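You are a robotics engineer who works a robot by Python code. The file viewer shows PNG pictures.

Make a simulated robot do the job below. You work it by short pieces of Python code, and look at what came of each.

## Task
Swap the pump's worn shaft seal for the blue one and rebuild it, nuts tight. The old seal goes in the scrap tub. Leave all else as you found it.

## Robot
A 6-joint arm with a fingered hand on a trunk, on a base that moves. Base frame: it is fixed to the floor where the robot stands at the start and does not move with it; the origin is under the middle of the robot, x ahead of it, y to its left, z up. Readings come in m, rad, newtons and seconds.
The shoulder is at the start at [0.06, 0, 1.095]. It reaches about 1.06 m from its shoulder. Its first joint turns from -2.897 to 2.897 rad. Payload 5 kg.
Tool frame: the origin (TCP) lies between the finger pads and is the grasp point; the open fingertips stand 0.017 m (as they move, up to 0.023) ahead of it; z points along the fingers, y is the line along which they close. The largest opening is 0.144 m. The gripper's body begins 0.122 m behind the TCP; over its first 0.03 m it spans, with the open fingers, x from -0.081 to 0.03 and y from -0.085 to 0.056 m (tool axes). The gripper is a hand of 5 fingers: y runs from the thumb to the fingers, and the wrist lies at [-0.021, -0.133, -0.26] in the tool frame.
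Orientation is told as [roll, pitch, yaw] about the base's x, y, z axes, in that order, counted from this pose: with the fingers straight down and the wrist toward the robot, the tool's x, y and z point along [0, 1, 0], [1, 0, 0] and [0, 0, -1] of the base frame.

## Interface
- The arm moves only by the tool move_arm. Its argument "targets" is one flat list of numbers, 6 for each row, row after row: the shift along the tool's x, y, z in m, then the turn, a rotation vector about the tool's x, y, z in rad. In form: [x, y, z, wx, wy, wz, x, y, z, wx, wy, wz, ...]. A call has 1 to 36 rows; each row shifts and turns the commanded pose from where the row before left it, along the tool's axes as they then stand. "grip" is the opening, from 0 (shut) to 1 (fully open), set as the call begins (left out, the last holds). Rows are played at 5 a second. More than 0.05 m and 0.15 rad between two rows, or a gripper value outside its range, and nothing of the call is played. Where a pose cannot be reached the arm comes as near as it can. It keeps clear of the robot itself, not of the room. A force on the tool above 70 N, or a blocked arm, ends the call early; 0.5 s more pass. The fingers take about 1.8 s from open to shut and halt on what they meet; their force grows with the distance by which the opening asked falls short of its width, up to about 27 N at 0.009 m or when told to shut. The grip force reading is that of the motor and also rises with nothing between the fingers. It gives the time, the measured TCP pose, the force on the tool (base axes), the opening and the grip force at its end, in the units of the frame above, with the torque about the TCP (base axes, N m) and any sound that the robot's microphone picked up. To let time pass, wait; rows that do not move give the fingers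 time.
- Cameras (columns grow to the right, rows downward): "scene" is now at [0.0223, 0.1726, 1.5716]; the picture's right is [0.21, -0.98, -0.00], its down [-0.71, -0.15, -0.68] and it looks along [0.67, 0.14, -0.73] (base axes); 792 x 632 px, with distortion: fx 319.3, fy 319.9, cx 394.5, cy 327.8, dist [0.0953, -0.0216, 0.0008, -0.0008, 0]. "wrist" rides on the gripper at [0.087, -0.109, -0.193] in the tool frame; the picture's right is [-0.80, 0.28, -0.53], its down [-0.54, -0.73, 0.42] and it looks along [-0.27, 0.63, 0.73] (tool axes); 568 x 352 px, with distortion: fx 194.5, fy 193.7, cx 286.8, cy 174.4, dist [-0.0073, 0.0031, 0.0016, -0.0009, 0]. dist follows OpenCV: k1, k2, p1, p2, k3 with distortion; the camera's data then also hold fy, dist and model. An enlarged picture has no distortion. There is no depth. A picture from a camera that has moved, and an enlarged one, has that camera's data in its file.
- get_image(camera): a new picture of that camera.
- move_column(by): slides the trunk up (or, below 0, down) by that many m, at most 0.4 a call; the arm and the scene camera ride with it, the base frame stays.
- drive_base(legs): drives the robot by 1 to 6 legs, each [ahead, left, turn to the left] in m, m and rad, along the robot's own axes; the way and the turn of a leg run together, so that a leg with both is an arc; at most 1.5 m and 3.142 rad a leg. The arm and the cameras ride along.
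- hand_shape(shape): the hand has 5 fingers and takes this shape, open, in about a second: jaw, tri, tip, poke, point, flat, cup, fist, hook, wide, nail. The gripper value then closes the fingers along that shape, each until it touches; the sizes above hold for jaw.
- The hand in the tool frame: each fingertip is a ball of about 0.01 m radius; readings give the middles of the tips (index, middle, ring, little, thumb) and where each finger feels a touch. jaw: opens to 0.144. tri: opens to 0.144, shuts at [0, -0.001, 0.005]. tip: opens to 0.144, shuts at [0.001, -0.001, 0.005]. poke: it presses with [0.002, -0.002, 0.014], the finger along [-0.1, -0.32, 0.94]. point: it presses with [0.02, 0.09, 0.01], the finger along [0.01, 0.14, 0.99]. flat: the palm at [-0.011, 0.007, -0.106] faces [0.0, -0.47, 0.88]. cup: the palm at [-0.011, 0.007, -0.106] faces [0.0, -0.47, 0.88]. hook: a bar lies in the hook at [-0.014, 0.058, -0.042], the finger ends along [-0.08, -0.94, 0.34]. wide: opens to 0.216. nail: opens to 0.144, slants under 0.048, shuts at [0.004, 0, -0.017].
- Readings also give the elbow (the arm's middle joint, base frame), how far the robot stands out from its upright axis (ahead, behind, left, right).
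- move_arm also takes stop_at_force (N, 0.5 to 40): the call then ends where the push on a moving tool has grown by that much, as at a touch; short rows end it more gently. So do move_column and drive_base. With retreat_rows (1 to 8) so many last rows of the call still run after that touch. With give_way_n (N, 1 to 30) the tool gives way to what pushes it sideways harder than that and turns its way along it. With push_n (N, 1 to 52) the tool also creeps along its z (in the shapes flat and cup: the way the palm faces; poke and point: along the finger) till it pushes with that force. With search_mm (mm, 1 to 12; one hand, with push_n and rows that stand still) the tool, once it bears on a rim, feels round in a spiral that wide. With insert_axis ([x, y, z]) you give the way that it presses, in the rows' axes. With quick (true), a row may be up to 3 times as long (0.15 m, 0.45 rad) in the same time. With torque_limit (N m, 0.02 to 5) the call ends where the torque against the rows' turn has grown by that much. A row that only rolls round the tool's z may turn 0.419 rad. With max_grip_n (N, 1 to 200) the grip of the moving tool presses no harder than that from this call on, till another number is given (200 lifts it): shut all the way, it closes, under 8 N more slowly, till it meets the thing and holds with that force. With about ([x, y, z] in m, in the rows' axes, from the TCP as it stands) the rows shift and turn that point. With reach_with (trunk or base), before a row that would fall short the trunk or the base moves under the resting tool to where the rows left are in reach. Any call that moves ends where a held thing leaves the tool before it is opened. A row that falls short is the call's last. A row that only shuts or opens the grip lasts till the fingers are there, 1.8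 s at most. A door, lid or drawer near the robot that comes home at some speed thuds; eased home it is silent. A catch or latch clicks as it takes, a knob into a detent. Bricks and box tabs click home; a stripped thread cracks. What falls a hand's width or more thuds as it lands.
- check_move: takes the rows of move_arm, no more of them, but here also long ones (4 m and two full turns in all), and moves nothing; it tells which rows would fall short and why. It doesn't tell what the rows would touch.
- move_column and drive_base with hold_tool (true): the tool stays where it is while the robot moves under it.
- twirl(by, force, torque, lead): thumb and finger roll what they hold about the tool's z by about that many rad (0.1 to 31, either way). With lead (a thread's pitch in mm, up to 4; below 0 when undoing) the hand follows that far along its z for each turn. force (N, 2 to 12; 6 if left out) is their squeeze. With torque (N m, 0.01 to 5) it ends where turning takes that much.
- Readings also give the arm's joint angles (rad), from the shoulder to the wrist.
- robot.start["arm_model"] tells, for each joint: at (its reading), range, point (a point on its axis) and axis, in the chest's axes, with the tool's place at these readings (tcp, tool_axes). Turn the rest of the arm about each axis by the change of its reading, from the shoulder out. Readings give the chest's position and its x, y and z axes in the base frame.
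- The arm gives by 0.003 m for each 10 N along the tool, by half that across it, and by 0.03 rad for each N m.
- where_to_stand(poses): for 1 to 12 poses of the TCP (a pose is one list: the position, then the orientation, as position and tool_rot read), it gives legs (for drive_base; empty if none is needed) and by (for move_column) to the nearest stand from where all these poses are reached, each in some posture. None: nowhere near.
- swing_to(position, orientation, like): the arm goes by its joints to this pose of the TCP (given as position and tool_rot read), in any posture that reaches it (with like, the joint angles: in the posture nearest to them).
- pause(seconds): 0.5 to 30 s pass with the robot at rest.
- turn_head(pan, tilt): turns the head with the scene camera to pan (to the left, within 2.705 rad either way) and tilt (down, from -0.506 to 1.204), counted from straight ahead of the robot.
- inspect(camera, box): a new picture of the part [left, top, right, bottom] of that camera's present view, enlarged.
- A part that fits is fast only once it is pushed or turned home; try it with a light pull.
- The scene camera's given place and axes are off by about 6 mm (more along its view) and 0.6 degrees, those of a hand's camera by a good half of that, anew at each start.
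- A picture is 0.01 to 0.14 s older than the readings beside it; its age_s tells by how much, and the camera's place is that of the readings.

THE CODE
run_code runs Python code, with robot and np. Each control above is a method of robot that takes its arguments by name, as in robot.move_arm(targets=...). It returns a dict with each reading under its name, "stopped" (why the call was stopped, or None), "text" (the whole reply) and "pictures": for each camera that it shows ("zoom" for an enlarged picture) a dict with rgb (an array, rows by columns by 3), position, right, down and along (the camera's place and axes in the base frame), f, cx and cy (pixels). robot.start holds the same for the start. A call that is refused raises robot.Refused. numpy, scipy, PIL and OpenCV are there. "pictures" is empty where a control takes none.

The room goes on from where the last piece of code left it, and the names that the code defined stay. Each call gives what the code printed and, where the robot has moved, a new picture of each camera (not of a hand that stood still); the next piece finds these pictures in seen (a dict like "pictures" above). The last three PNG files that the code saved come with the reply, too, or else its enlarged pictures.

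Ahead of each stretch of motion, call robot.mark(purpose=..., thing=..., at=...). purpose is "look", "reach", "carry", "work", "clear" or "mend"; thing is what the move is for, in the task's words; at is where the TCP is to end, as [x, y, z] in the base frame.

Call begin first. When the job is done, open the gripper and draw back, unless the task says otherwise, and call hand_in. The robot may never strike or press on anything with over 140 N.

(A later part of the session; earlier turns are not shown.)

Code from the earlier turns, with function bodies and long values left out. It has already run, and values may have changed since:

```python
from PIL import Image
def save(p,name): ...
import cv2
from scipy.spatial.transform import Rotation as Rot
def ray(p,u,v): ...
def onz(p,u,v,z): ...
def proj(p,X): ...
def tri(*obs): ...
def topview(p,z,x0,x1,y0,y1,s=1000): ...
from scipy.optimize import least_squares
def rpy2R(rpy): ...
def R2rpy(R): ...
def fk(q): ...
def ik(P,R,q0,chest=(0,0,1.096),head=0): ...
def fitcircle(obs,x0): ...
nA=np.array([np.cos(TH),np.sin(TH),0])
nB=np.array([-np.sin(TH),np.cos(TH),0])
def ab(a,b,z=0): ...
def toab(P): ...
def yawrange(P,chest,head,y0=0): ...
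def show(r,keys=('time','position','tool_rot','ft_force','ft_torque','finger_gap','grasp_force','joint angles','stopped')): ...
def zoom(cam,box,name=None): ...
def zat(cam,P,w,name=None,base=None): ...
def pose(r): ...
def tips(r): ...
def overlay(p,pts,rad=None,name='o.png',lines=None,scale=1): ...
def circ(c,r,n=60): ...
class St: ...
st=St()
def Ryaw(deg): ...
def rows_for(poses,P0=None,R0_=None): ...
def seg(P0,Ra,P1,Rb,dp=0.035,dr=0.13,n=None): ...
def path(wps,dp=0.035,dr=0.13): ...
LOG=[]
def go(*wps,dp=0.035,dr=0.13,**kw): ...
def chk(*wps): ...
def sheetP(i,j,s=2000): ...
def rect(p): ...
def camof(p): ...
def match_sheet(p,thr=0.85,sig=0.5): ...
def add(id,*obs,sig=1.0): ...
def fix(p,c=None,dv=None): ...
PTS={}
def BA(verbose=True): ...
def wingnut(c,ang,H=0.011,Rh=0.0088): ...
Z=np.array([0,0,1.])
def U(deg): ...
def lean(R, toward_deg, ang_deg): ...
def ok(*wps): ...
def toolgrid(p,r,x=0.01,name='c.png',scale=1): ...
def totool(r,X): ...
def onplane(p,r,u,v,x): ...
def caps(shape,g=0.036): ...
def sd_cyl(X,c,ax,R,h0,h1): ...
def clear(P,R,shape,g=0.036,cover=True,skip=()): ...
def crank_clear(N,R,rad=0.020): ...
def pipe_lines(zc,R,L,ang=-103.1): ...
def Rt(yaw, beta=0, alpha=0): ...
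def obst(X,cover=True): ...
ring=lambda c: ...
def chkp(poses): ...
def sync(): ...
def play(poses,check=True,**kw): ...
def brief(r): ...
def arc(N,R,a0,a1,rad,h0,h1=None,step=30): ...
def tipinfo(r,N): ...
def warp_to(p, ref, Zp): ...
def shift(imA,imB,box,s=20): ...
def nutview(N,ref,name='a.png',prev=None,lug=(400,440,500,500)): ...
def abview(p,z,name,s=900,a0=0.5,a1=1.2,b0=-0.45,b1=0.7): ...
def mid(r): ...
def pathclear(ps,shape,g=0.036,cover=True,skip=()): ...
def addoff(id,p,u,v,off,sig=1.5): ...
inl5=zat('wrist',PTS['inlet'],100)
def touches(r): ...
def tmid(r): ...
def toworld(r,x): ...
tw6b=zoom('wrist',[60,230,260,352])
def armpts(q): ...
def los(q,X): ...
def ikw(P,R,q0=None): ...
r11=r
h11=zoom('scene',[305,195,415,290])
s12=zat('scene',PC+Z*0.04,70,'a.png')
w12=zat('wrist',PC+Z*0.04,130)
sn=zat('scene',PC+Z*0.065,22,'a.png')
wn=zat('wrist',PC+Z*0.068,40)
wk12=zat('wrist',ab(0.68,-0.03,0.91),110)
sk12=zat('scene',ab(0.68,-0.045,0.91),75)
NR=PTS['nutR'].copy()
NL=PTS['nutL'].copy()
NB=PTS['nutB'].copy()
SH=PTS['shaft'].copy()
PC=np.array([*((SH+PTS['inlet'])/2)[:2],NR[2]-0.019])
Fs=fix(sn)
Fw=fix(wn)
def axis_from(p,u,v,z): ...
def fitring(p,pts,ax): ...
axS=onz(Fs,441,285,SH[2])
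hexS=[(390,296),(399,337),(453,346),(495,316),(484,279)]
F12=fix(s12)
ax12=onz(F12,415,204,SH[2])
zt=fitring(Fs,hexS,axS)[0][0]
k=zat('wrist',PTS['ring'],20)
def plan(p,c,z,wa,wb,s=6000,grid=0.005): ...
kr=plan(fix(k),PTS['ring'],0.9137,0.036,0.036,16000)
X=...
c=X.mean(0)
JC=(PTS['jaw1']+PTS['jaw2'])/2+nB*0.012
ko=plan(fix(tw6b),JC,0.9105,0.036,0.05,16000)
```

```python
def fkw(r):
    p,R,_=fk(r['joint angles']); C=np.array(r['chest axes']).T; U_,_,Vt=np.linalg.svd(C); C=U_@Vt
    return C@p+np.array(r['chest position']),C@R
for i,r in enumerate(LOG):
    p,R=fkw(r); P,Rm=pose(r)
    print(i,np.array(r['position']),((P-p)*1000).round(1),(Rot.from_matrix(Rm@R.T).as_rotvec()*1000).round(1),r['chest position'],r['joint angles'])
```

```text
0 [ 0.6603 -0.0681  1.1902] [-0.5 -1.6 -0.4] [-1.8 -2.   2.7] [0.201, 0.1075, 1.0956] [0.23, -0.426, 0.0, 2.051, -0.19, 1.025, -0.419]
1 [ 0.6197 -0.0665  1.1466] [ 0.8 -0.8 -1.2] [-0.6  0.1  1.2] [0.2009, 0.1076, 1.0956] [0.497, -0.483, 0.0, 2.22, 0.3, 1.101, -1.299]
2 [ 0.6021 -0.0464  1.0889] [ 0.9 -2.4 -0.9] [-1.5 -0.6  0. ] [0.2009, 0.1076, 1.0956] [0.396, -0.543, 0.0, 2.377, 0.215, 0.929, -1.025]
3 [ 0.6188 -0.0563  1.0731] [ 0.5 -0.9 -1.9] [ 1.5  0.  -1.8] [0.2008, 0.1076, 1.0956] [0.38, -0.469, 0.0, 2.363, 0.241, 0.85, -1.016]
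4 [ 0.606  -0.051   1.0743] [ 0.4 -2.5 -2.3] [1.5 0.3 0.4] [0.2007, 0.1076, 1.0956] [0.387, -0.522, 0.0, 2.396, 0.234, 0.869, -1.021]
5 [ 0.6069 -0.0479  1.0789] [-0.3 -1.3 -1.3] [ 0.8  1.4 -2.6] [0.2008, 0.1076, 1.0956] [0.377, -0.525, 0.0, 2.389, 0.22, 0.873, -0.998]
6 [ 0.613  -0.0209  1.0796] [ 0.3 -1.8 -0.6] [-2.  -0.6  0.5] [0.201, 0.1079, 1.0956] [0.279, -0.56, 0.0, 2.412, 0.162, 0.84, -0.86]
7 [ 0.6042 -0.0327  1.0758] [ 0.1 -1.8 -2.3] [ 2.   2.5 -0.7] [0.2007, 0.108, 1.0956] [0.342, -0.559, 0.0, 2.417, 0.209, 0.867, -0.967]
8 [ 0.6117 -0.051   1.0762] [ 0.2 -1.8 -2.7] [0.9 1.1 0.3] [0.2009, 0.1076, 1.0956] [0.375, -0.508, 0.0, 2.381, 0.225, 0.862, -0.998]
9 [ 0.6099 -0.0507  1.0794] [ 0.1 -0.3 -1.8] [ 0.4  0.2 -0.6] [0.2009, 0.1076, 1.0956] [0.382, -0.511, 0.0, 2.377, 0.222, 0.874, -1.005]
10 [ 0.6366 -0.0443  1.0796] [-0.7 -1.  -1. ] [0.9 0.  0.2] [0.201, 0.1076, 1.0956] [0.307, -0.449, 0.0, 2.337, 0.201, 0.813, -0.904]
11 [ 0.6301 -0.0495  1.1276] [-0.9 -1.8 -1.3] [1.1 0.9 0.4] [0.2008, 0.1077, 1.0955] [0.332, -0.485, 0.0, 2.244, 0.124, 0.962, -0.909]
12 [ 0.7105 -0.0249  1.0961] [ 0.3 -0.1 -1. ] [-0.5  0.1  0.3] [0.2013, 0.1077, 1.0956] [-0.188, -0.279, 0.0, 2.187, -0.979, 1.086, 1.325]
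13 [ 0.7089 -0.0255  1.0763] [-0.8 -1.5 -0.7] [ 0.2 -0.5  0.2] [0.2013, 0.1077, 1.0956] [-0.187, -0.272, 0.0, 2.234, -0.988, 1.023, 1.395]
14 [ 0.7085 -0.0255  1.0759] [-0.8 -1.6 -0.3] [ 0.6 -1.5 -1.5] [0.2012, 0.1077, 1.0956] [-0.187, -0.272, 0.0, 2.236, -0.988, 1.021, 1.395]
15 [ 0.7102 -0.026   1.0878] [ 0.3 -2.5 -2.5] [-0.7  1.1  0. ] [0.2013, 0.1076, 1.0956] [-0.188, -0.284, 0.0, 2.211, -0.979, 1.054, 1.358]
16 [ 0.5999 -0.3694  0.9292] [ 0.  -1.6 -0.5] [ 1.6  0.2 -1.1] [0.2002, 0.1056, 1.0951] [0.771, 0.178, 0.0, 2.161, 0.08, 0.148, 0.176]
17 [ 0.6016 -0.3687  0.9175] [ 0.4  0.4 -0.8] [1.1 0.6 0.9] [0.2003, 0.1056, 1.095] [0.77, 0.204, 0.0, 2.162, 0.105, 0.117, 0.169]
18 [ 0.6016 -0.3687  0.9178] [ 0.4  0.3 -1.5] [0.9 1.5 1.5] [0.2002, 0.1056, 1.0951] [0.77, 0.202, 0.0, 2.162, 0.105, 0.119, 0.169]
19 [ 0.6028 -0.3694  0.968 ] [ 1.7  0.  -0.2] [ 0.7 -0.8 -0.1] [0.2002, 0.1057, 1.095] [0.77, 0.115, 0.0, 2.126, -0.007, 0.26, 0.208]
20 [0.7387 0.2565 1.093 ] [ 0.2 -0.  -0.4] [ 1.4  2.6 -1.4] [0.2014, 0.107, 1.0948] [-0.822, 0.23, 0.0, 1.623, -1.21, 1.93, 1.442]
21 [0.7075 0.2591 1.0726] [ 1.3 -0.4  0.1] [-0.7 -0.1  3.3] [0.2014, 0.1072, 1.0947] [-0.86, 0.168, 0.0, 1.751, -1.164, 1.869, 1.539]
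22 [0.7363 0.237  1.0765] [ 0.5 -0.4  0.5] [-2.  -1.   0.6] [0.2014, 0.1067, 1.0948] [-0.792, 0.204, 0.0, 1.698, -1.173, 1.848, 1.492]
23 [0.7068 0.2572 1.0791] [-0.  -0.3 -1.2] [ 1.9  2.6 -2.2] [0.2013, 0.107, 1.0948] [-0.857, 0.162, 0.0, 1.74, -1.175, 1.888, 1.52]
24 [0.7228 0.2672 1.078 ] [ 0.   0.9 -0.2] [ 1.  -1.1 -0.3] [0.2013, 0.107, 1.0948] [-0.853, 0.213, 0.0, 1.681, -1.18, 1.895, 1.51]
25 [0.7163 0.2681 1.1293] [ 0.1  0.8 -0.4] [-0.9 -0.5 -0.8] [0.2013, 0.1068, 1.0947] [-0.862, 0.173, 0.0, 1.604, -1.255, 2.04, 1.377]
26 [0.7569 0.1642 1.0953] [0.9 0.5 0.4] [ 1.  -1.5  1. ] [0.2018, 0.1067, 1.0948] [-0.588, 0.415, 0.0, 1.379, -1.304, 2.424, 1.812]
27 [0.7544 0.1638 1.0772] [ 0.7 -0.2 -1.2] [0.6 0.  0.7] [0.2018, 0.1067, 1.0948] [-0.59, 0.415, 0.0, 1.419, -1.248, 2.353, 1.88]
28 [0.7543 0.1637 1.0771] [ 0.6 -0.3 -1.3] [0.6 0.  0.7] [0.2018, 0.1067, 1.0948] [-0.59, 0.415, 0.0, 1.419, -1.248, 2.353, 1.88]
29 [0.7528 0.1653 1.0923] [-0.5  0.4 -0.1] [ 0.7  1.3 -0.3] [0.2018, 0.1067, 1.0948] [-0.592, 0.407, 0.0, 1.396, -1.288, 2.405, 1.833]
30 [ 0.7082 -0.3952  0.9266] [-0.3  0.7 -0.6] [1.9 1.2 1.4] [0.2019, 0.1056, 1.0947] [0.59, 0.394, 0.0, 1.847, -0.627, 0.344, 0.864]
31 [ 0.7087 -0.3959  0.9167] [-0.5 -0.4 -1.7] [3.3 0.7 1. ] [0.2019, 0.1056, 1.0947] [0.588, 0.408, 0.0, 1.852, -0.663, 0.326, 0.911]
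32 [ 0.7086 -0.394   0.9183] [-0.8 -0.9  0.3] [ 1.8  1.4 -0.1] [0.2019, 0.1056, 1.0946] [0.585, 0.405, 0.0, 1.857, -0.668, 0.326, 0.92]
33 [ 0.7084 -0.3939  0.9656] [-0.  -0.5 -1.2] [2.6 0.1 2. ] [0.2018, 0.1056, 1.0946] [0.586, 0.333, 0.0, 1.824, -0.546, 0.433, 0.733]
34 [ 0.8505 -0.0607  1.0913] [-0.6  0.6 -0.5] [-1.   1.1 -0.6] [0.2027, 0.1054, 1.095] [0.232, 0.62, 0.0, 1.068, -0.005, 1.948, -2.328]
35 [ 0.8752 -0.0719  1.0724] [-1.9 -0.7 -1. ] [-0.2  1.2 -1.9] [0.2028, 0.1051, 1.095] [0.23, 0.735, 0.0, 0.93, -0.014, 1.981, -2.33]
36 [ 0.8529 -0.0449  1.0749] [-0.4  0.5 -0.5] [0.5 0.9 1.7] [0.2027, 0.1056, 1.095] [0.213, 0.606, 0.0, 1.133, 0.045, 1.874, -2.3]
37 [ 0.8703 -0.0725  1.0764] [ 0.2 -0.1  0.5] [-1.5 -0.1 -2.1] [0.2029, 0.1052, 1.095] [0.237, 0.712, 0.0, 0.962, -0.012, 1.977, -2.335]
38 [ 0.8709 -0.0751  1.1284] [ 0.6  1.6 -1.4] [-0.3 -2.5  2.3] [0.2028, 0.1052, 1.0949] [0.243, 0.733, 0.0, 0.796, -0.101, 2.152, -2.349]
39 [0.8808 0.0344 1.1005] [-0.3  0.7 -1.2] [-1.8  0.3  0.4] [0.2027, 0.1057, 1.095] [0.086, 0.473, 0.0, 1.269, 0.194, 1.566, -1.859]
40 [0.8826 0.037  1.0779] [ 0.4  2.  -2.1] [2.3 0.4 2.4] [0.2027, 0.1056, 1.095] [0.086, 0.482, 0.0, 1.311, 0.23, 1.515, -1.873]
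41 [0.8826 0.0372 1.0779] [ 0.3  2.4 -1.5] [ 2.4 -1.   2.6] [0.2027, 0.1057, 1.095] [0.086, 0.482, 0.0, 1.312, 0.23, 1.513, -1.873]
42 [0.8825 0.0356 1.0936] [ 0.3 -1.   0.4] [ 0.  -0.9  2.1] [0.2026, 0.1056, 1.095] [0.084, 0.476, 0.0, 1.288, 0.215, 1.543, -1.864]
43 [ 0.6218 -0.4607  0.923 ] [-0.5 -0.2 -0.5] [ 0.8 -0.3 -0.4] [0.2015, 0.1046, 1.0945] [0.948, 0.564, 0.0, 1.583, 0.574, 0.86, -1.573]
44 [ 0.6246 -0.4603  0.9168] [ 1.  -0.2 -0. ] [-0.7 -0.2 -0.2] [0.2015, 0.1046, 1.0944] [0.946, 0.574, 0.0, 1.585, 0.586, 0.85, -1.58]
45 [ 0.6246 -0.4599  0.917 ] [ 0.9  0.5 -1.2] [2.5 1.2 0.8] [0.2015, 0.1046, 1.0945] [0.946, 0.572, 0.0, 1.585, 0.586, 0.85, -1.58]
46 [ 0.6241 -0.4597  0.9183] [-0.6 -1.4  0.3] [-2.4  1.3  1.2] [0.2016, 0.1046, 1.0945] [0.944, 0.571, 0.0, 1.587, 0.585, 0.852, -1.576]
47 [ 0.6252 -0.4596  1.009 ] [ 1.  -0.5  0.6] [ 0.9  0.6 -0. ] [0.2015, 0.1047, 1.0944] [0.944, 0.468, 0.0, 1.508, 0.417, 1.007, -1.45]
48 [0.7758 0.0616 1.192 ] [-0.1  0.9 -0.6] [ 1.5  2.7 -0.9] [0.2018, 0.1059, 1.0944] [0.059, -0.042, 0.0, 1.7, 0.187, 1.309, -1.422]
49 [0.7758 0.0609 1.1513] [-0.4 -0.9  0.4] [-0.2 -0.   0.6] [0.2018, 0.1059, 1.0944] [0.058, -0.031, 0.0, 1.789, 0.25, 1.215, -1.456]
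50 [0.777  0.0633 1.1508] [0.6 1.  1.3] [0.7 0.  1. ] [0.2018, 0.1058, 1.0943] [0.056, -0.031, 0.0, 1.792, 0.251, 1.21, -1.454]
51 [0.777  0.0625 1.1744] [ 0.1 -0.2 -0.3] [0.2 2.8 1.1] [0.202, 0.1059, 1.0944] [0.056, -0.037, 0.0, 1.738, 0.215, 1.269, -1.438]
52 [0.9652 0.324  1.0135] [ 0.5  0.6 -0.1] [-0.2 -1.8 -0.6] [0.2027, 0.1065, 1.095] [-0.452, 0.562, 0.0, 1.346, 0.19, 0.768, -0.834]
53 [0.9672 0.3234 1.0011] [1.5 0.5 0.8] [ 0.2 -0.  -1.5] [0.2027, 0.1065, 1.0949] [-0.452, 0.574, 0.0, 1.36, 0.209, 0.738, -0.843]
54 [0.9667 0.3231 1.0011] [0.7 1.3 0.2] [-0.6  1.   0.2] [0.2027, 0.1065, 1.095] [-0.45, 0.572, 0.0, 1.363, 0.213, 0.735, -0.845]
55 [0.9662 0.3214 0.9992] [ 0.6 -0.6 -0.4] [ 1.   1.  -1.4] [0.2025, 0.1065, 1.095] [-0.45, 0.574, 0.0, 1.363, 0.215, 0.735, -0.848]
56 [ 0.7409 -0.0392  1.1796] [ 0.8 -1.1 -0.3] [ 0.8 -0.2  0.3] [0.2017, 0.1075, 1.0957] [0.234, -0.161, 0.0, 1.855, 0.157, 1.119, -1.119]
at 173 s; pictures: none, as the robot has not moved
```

```python
st.var=0.0006**2; st.vr=0.0012**2
def kal(r,dist,ang):
    Pm,Rm=pose(r)
    st.var+=(0.008*dist)**2+(0.002*ang)**2+0.00015**2; K=st.var/(st.var+0.0006**2); e=Pm-st.P; st.P=st.P+K*e; st.var*=1-K
    st.vr+=(0.006*dist)**2+(0.003*ang)**2+0.0003**2; K=st.vr/(st.vr+0.0013**2); er=Rot.from_matrix(Rm@st.R.T).as_rotvec(); st.R=Rot.from_rotvec(K*er).as_matrix()@st.R; st.vr*=1-K
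    st.err=e
def play(poses,check=True,contact=False,**kw):
    r=None
    for i in range(0,len(poses),36):
        ch=poses[i:i+36]
        if check:
            t=chkp(ch)
            if not t.startswith('every row'): raise RuntimeError(t)
        rows=rows_for(ch); Ps,Rs=st.P.copy(),st.R.copy()
        r=robot.move_arm(targets=[float(x) for x in rows.ravel()],**kw); st.r=r; LOG.append(r)
        Pm,Rm=pose(r)
        short='out of reach' in r['text']
        if short: print('SHORT',r['text'])
        if short or 'give_way_n' in kw or 'search_mm' in kw or (r['stopped'] and "row's line" not in r['stopped']):
            st.P,st.R=Pm,Rm; st.var=0.0006**2; st.vr=0.0013**2
            if r['stopped'] or short: break
        elif r['stopped']:
            pp=[(Ps,Rs)]+list(ch); best=None
            for (a,Ra),(b,Rb_) in zip(pp[:-1],pp[1:]):
                for Pk,Rk in [(a,Ra)]+seg(a,Ra,b,Rb_,n=20):
                    d=np.linalg.norm(Pk-Pm)**2+(0.3*Rot.from_matrix(Rk@Rm.T).magnitude())**2
                    if best is None or d<best[0]: best=(d,Pk,Rk)
            st.P,st.R=np.array(best[1]),best[2]; st.err=Pm-st.P; st.var+=0.0004**2
            break
        else:
            st.P,st.R=np.array(ch[-1][0]),ch[-1][1]
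            if 'push_n' in kw:
                z=st.R[:,2]; st.P=st.P+z*((Pm-st.P)@z); st.err=Pm-st.P
            elif contact: st.err=Pm-st.P
            else: kal(r,np.linalg.norm(st.P-Ps),Rot.from_matrix(st.R@Rs.T).magnitude())
    return r
sync()
RING=np.array([0.6713,-0.1182,0.9137]); HDIR=75.2
GW=RING-U(HDIR)*0.088; GW[2]=0.9035
Rw=Ryaw(HDIR-90)
robot.mark(purpose="reach",thing="wrench",at=list(GW))
r=robot.hand_shape(shape="nail"); print(r['fingertips'])
ps=path([(ab(0.70,0.0,1.08),Ryaw(-5),0.045),(GW+Z*0.045,Rw,0.035)])
print(pathclear(ps,'tip',0.08,cover=False))
r=play(ps,grip=0.175); brief(r); print(r['fingertips'],st.err); r13=r
s13=zat('scene',GW+Z*0.05,90); overlay(fix(s13),tips(r)[[0,4]],0.009,'a.png')
w13=zat('wrist',GW+Z*0.04,130); overlay(fix(w13),tips(r)[[0,4]],0.009,'b.png',scale=2)
```

```text
[[0.0022, 0.0812, 0.0038], [-0.0131, -0.0055, -0.0614], [-0.036, -0.0095, -0.078], [-0.0514, -0.012, -0.0872], [-0.0001, -0.0824, 0.0029]]
(0.033, 'table')
t 176.8 P [0.6457, -0.2048, 0.9478] rot [ -0.2   0.3 -14.7] F [-1.0, 0.3, -0.1] T [0.0, 0.0, 0.01] gap 0.0253 gf 0.0 stop None []
[[0.0037, 0.0224, -0.016], [-0.0123, -0.0049, -0.0673], [-0.0361, -0.0099, -0.0786], [-0.0508, -0.0118, -0.0887], [0.0034, -0.024, -0.0178]] [-0.0031 -0.0015 -0.0007]
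at 177 s; pictures: scene, wrist, a.png, b.png
```

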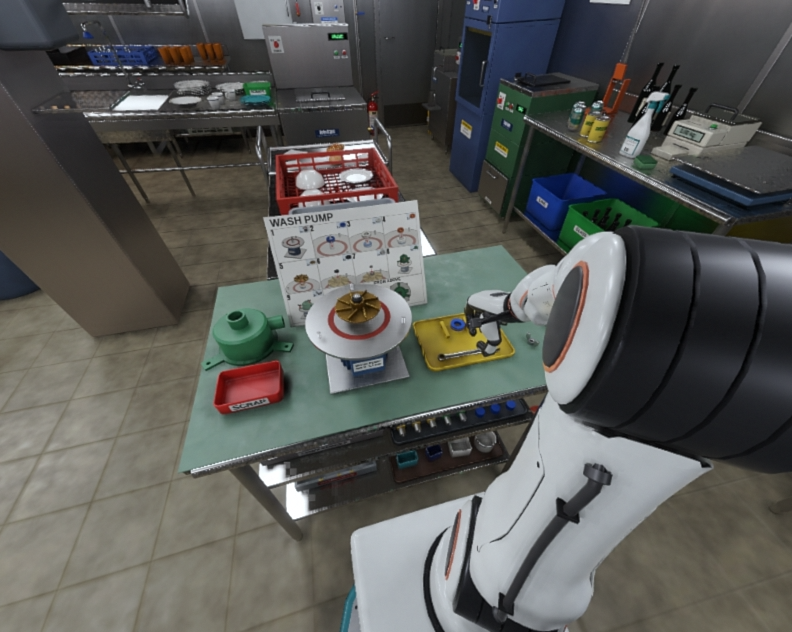

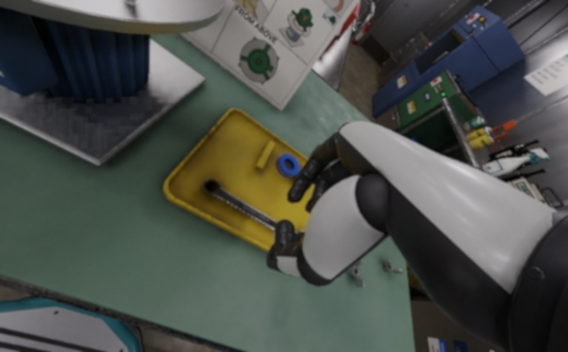

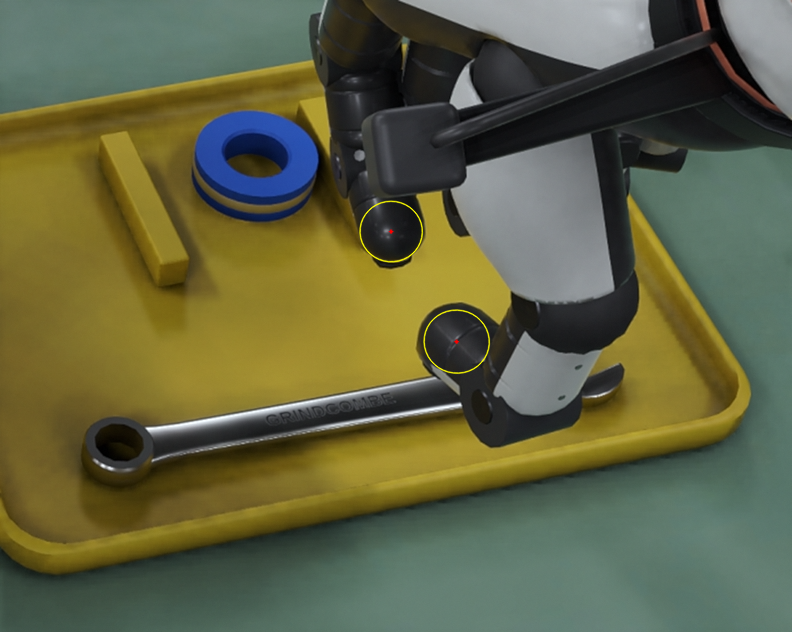

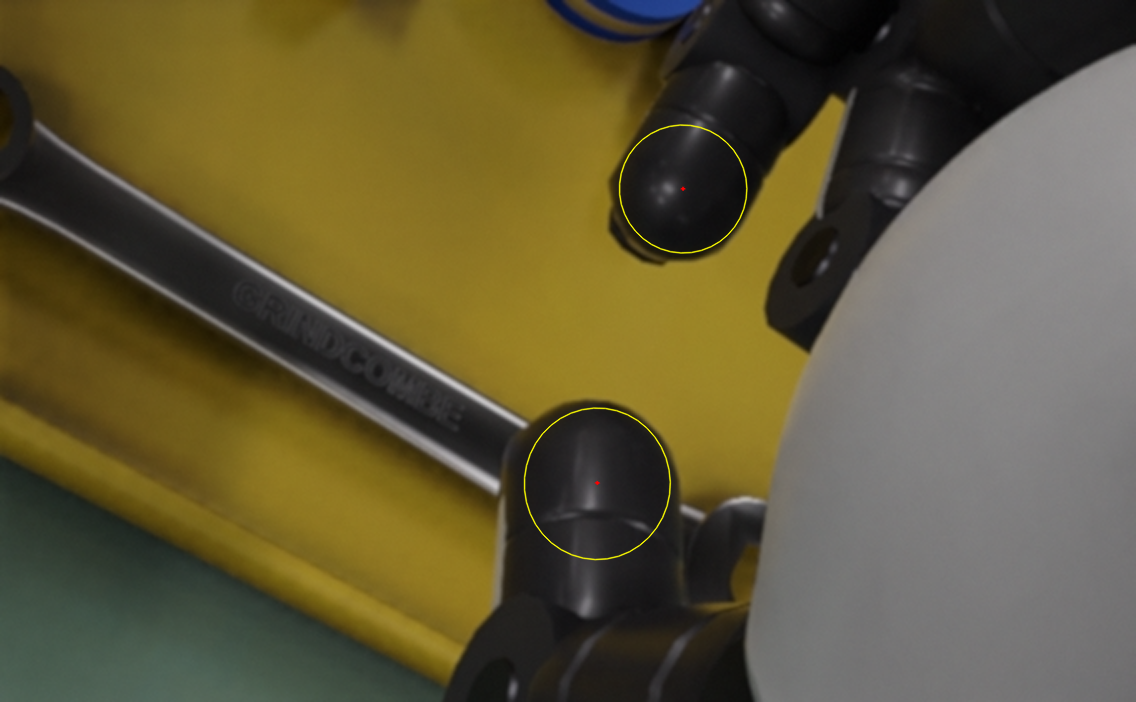

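```python
Fs=fix(s13); Fw=fix(w13)
def line_ab(p,pts,z): return np.array([toab(onz(p,u,v,z)) for u,v in pts])
t13=zat('scene',GW+Z*0.03-nA*0.02,40,'a.png'); Ft=fix(t13)
tw13=zat('wrist',toworld(r13,[0,-0.035,-0.015]),90); Image.fromarray(tw13['rgb']).resize((1136,702),Image.BICUBIC).save('b.png')
for z in (0.909,0.912,0.915):
    print(z,line_ab(Fs,[(200,522),(400,486),(600,448)],z).round(4).tolist(),line_ab(Fw,[(10/2,415/2),(220/2,527/2),(430/2,642/2)],z).round(4).tolist())
print('outer bottom',line_ab(Fs,[(200,553),(400,517),(600,478)],0.8995))
print('handle',line_ab(Fw,[(350/2,320/2),(350/2,407/2),(500/2,408/2),(495/2,490/2)],0.908),toab(GW))
X,e=tri((Fs,482,407),(Fw,497/2,688/2)); print('IP cap',totool(r13,X),e)
toolgrid(h11,r11,0.012,'c.png')
```

```text
0.909 [[0.6487, 0.023], [0.6459, -0.0395], [0.6437, -0.1036]] [[0.6458, 0.0108], [0.6449, -0.0224], [0.6436, -0.0585]]
0.912 [[0.6466, 0.0242], [0.6438, -0.038], [0.6417, -0.1018]] [[0.6448, 0.0112], [0.644, -0.0216], [0.6426, -0.0572]]
0.915 [[0.6446, 0.0253], [0.6418, -0.0365], [0.6396, -0.1001]] [[0.6438, 0.0115], [0.643, -0.0208], [0.6417, -0.056]]
outer bottom [[ 0.6444  0.0235]
 [ 0.6415 -0.0392]
 [ 0.6395 -0.1037]]
handle [[ 0.6828 -0.0286]
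 [ 0.6702 -0.0339]
 [ 0.682  -0.0574]
 [ 0.6694 -0.0611]] [ 0.678  -0.0509]
IP cap [ 0.0108 -0.0545 -0.026 ] [0.0003, 0.0003]
at 177 s; pictures: a.png, b.png, c.png
```

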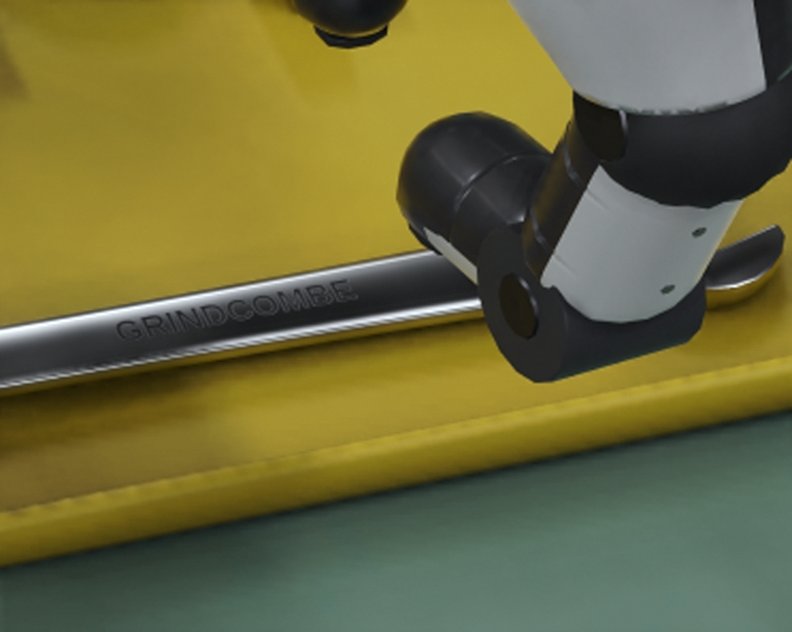

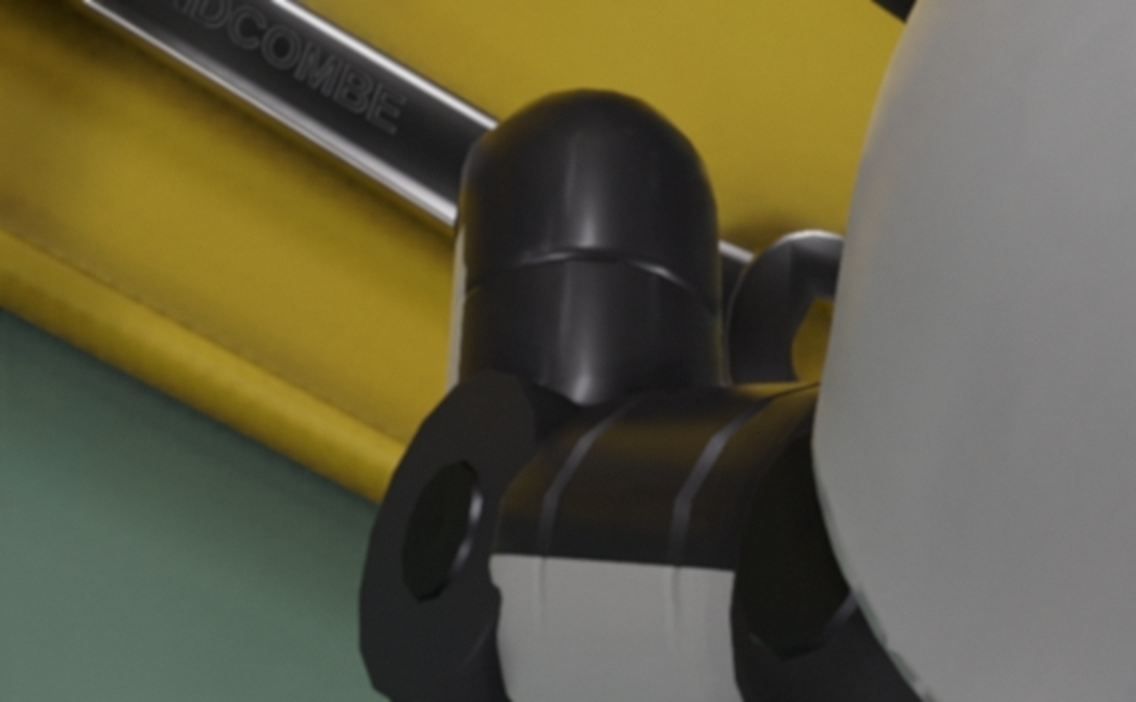

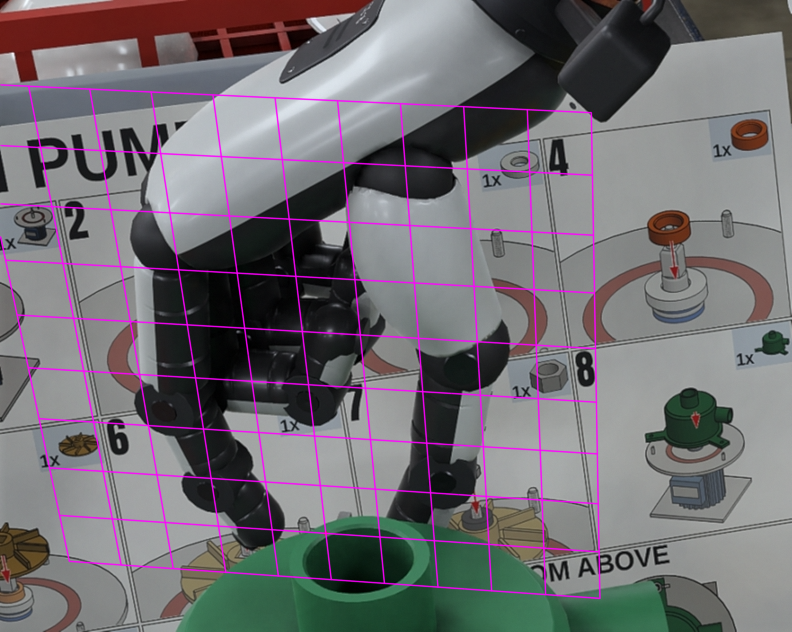

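```python
Rp=Rt(-14.8,0,11); THB=np.array([0.0007,-0.0455,0.0036])
Tp=ab(0.660,-0.044,0.903+0.0127)
robot.mark(purpose="reach",thing="wrench",at=list(Tp-Rp@THB))
r=play(seg(st.P,st.R,Tp+Z*0.024-Rp@THB,Rp,n=5),grip=0.49); brief(r); print(r['fingertips'][0],r['fingertips'][4],toab(tips(r)[4]),tips(r)[4],st.err)
s=zat('scene',Tp+Z*0.01,50); L=[[ab(a,b,z) for b in(-0.02,-0.07)] for a,z in((0.6697,0.908),(0.646,0.913))]
overlay(fix(s),tips(r)[[4]],0.0105,'a.png',lines=L)
w=zat('wrist',Tp+Z*0.01,100); overlay(fix(w),tips(r)[[4]],0.0105,'b.png',lines=L,scale=2)
```

```text
t 178.3 P [0.6751, -0.2045, 0.952] rot [  0.1 -11.  -15.1] F [-0.1, 0.6, -0.2] T [-0.05, -0.01, -0.02] gap 0.0716 gf 0.0 stop None []
[0.0004, 0.0452, 0.005] [0.0, -0.0458, 0.0031] [ 0.6595 -0.0446] [ 0.6323 -0.193   0.9402] [-0.0001 -0.0001  0.0001]
at 178 s; pictures: scene, wrist, a.png, b.png
```

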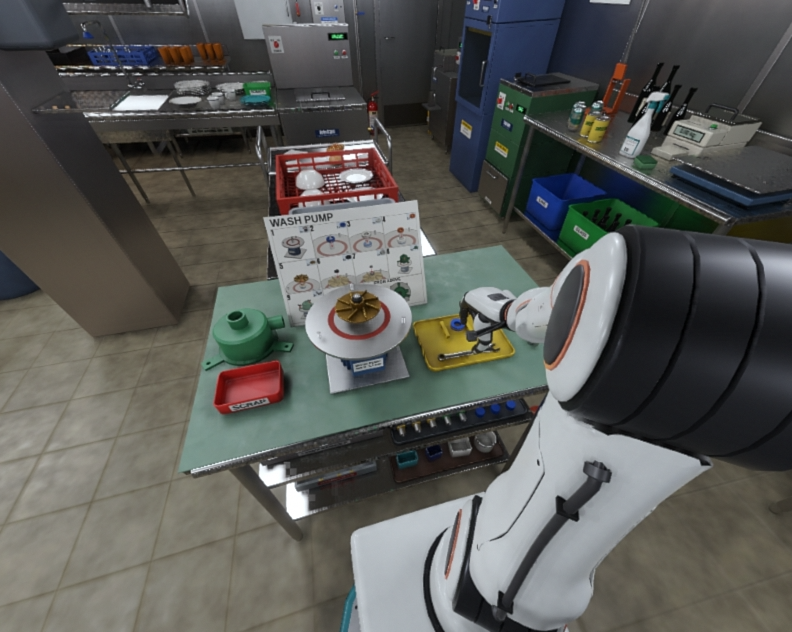

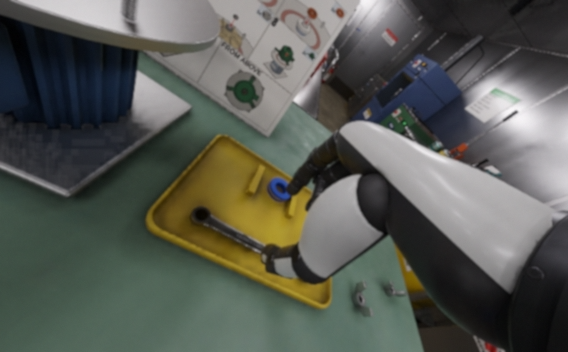

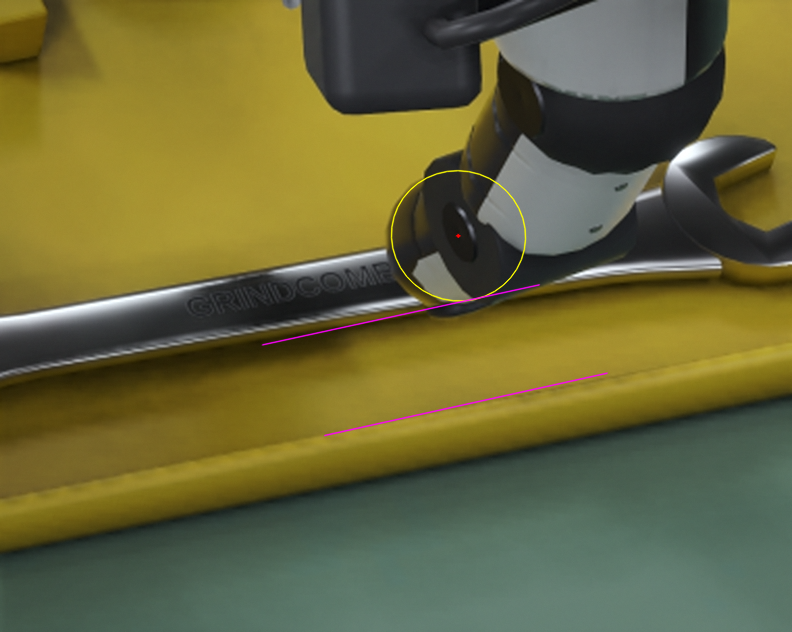

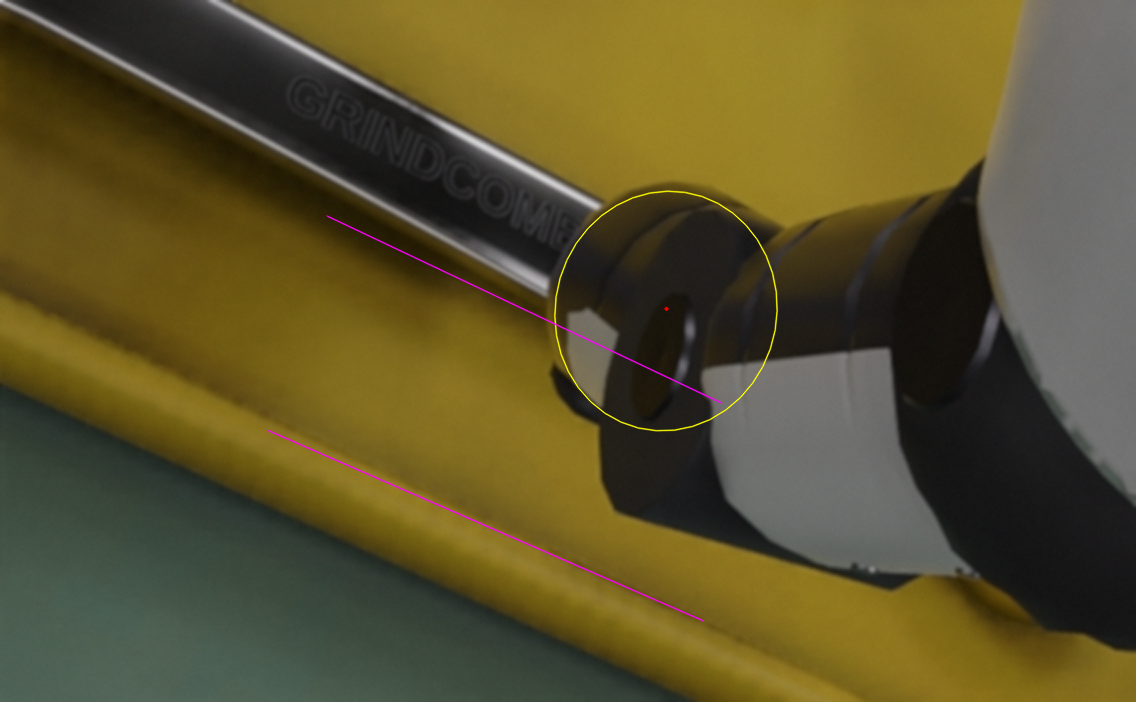

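```python
THB=np.array([0.0003,-0.0457,0.0033]); Tp=ab(0.661,-0.044,0.903+0.0127)
r=go((Tp+Z*0.005-Rp@THB,Rp,0.007),(Tp-Z*0.003-Rp@THB,Rp,0.002),stop_at_force=2); brief(r); print(tips(r)[4],st.P,[toworld(r,t) for t in (touches(r) or []) if t])
```

```text
t 180.4 P [0.6769, -0.2051, 0.9297] rot [  0.2 -10.9 -15.1] F [0.7, -0.4, 1.1] T [-0.01, 0.07, 0.02] gap 0.0716 gf 0.0 stop stopped in row 7: the force on the tool changed by as much as was asked; the commanded pose now lies on the row's line, as far along as the tool got ['touch: [-, -, -, -, [0.0037, -0.0512, 0.0159]]', "stopped in row 7: the force on the tool changed by as much as was asked; the commanded pose now lies on the row's line, as far along as the tool got"]
[ 0.6339 -0.1957  0.9186] [ 0.6765 -0.2043  0.9297] [array([ 0.6322, -0.1892,  0.9044])]
at 180 s; pictures: scene, wrist
```

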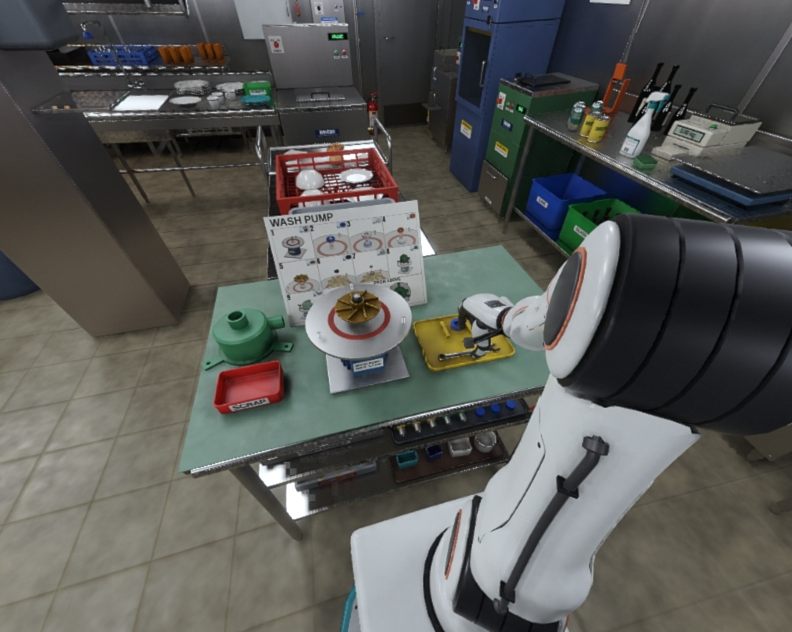

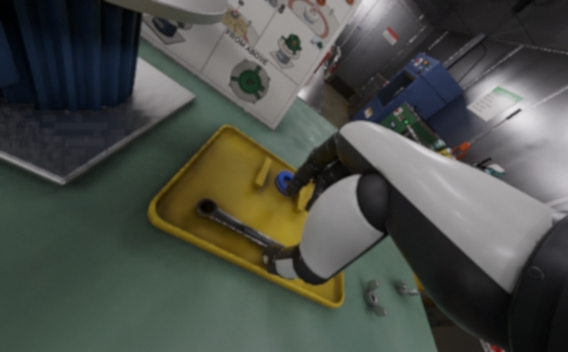

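```python
robot.mark(purpose="work",thing="wrench",at=list(st.P+nA*0.036))
r=go((st.P+Z*0.0008+nA*0.003,None,0.005),(st.P+Z*0.0008+nA*0.036,None,0.005),stop_at_force=6); brief(r)
robot.mark(purpose="reach",thing="wrench",at=list(ab(0.708,-0.05,0.90)))
r=go((st.P-nA*0.004+Z*0.012,None,0.015),(ab(0.706,-0.05,0.94),Rw,0.02),grip=0.49); brief(r); r14=r
s14=zat('scene',ab(0.70,-0.045,0.91),90,'a.png'); w14=zat('wrist',ab(0.70,-0.01,0.91),150); Image.fromarray(w14['rgb']).resize((1136,702),Image.BICUBIC).save('b.png')
Image.fromarray(np.vstack([plan(fix(s14),ab(0.71,-0.045),0.9105,0.07,0.2),plan(fix(w14),ab(0.71,-0.045),0.9105,0.07,0.2)])).save('c.png')
```

```text
t 182.5 P [0.7113, -0.2112, 0.9307] rot [  0.2 -10.9 -15.1] F [-0.7, 1.0, 1.3] T [0.02, 0.02, -0.03] gap 0.0711 gf 0.0 stop None ['touch: [-, -, -, -, [-0.002, -0.0428, 0.0132]]']
t 183.7 P [0.677, -0.2076, 0.9392] rot [  0.1  -0.3 -14.6] F [0.7, -0.5, 0.3] T [-0.03, 0.02, 0.0] gap 0.0715 gf 0.0 stop None []
at 184 s; pictures: scene, wrist, a.png, b.png, c.png
```

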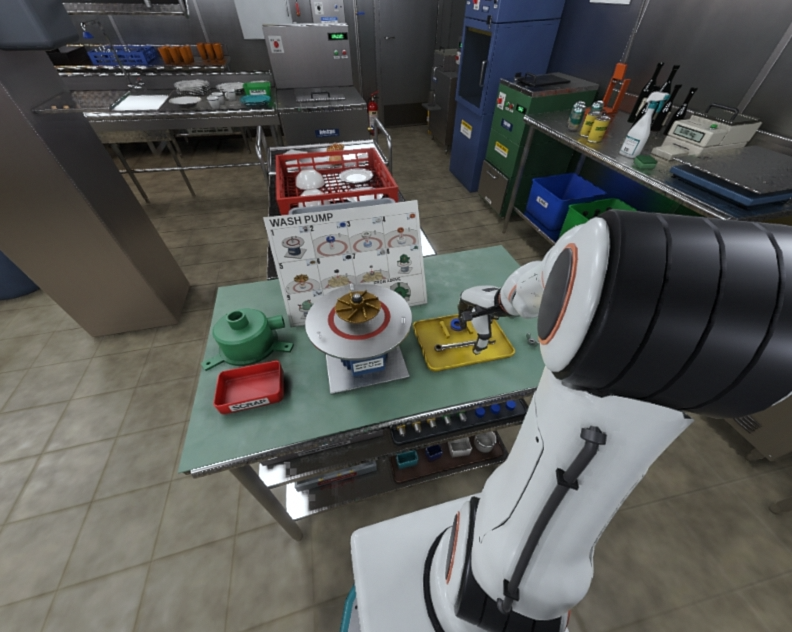

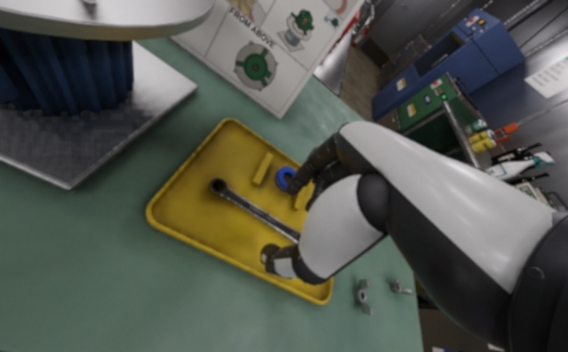

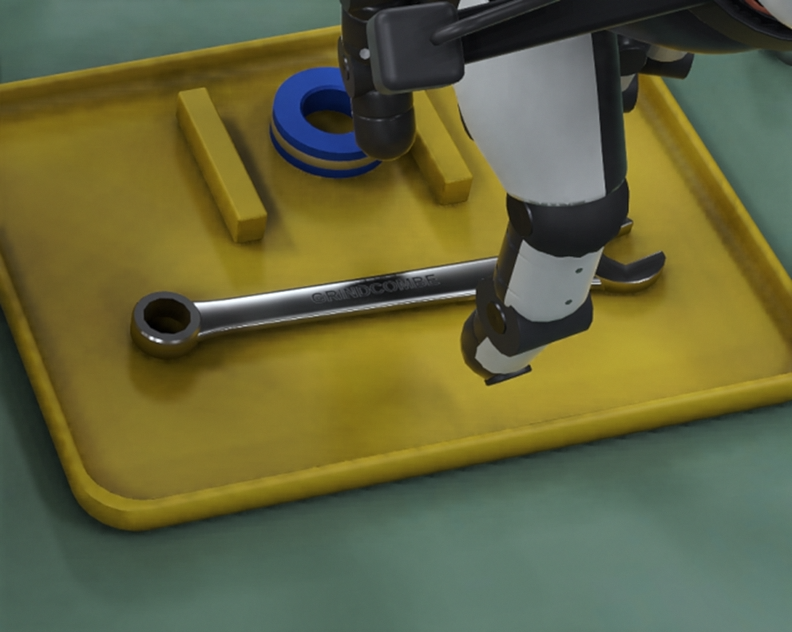

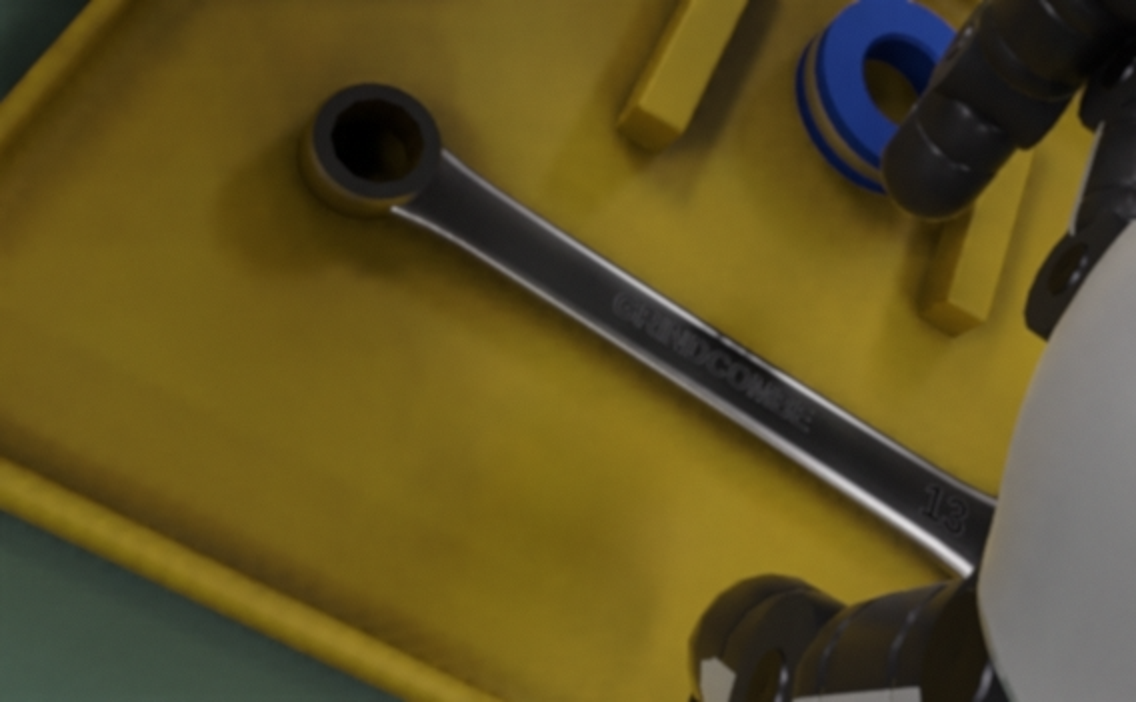

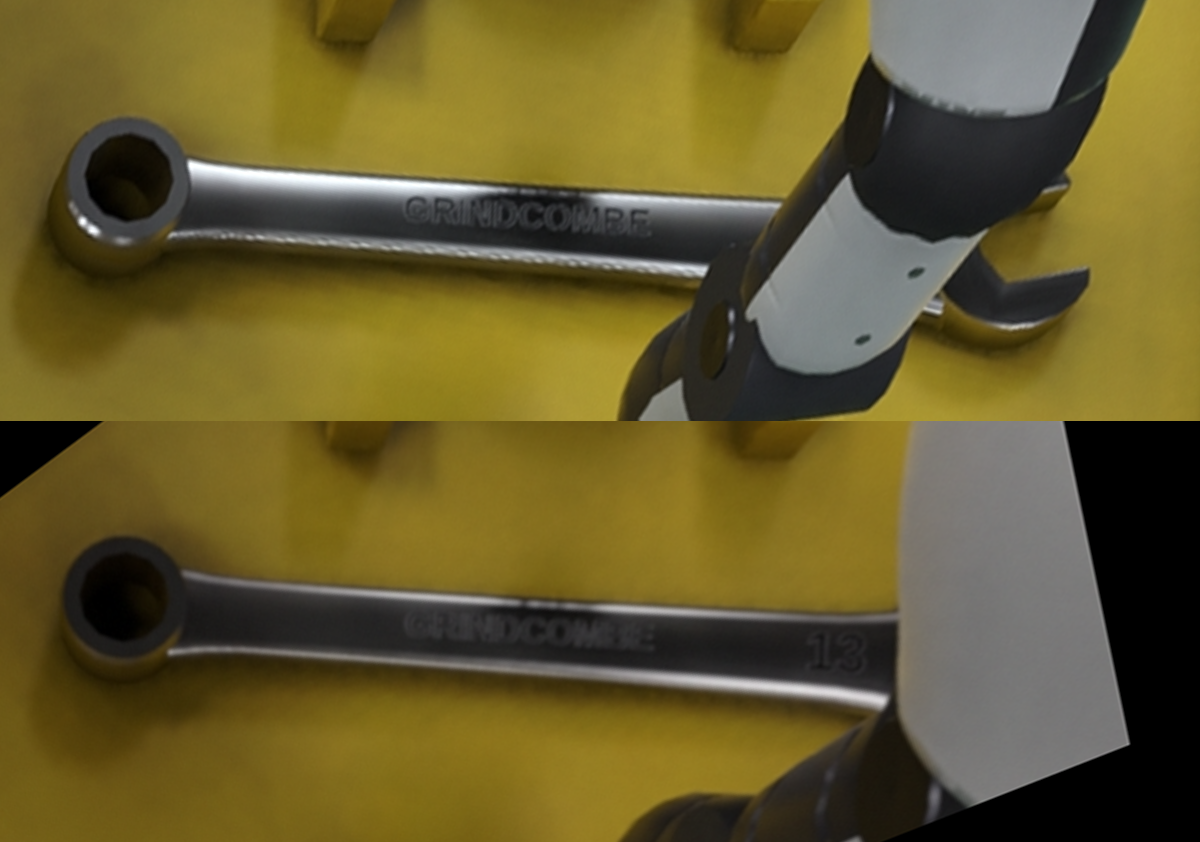

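```python
NM=np.array([0.0036,-0.0008,-0.004]); Rw=Ryaw(73.5-90)
GW=ab(0.7080,-0.053,0.9044)
r=play(seg(st.P,st.R,GW+Z*0.02-Rw@NM,Rw,n=5),grip=0.175); brief(r)
r=go((GW+Z*0.006-Rw@NM,Rw,0.007),(GW-Z*0.005-Rw@NM,Rw,0.002),stop_at_force=2.5); brief(r); print(r['fingertips'][0],r['fingertips'][4],[toworld(r,t) for t in (touches(r) or []) if t])
s=zat('scene',GW+Z*0.01,50,'a.png'); w=zat('wrist',GW+Z*0.01,100); Image.fromarray(w['rgb']).resize((1136,702),Image.BICUBIC).save('b.png')
```

```text
t 185.2 P [0.6783, -0.2156, 0.9201] rot [ -0.2   0.2 -16.4] F [0.0, 0.4, -0.1] T [0.02, 0.02, 0.0] gap 0.0271 gf 3.1 stop None []
t 187.6 P [0.6776, -0.2158, 0.899] rot [ -0.2   0.  -16.5] F [-0.5, 0.1, -0.1] T [0.02, -0.04, 0.01] gap 0.0256 gf 0.0 stop stopped in row 8: the force on the tool changed by as much as was asked; the commanded pose now lies on the row's line, as far along as the tool got ['touch: [[0.0084, 0.0169, -0.0053], -, -, -, -]', "stopped in row 8: the force on the tool changed by as much as was asked; the commanded pose now lies on the row's line, as far along as the tool got"]
[0.0029, 0.0227, -0.016] [0.0022, -0.024, -0.0177] [array([ 0.6962, -0.2125,  0.9043])]
at 188 s; pictures: scene, wrist, a.png, b.png
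```

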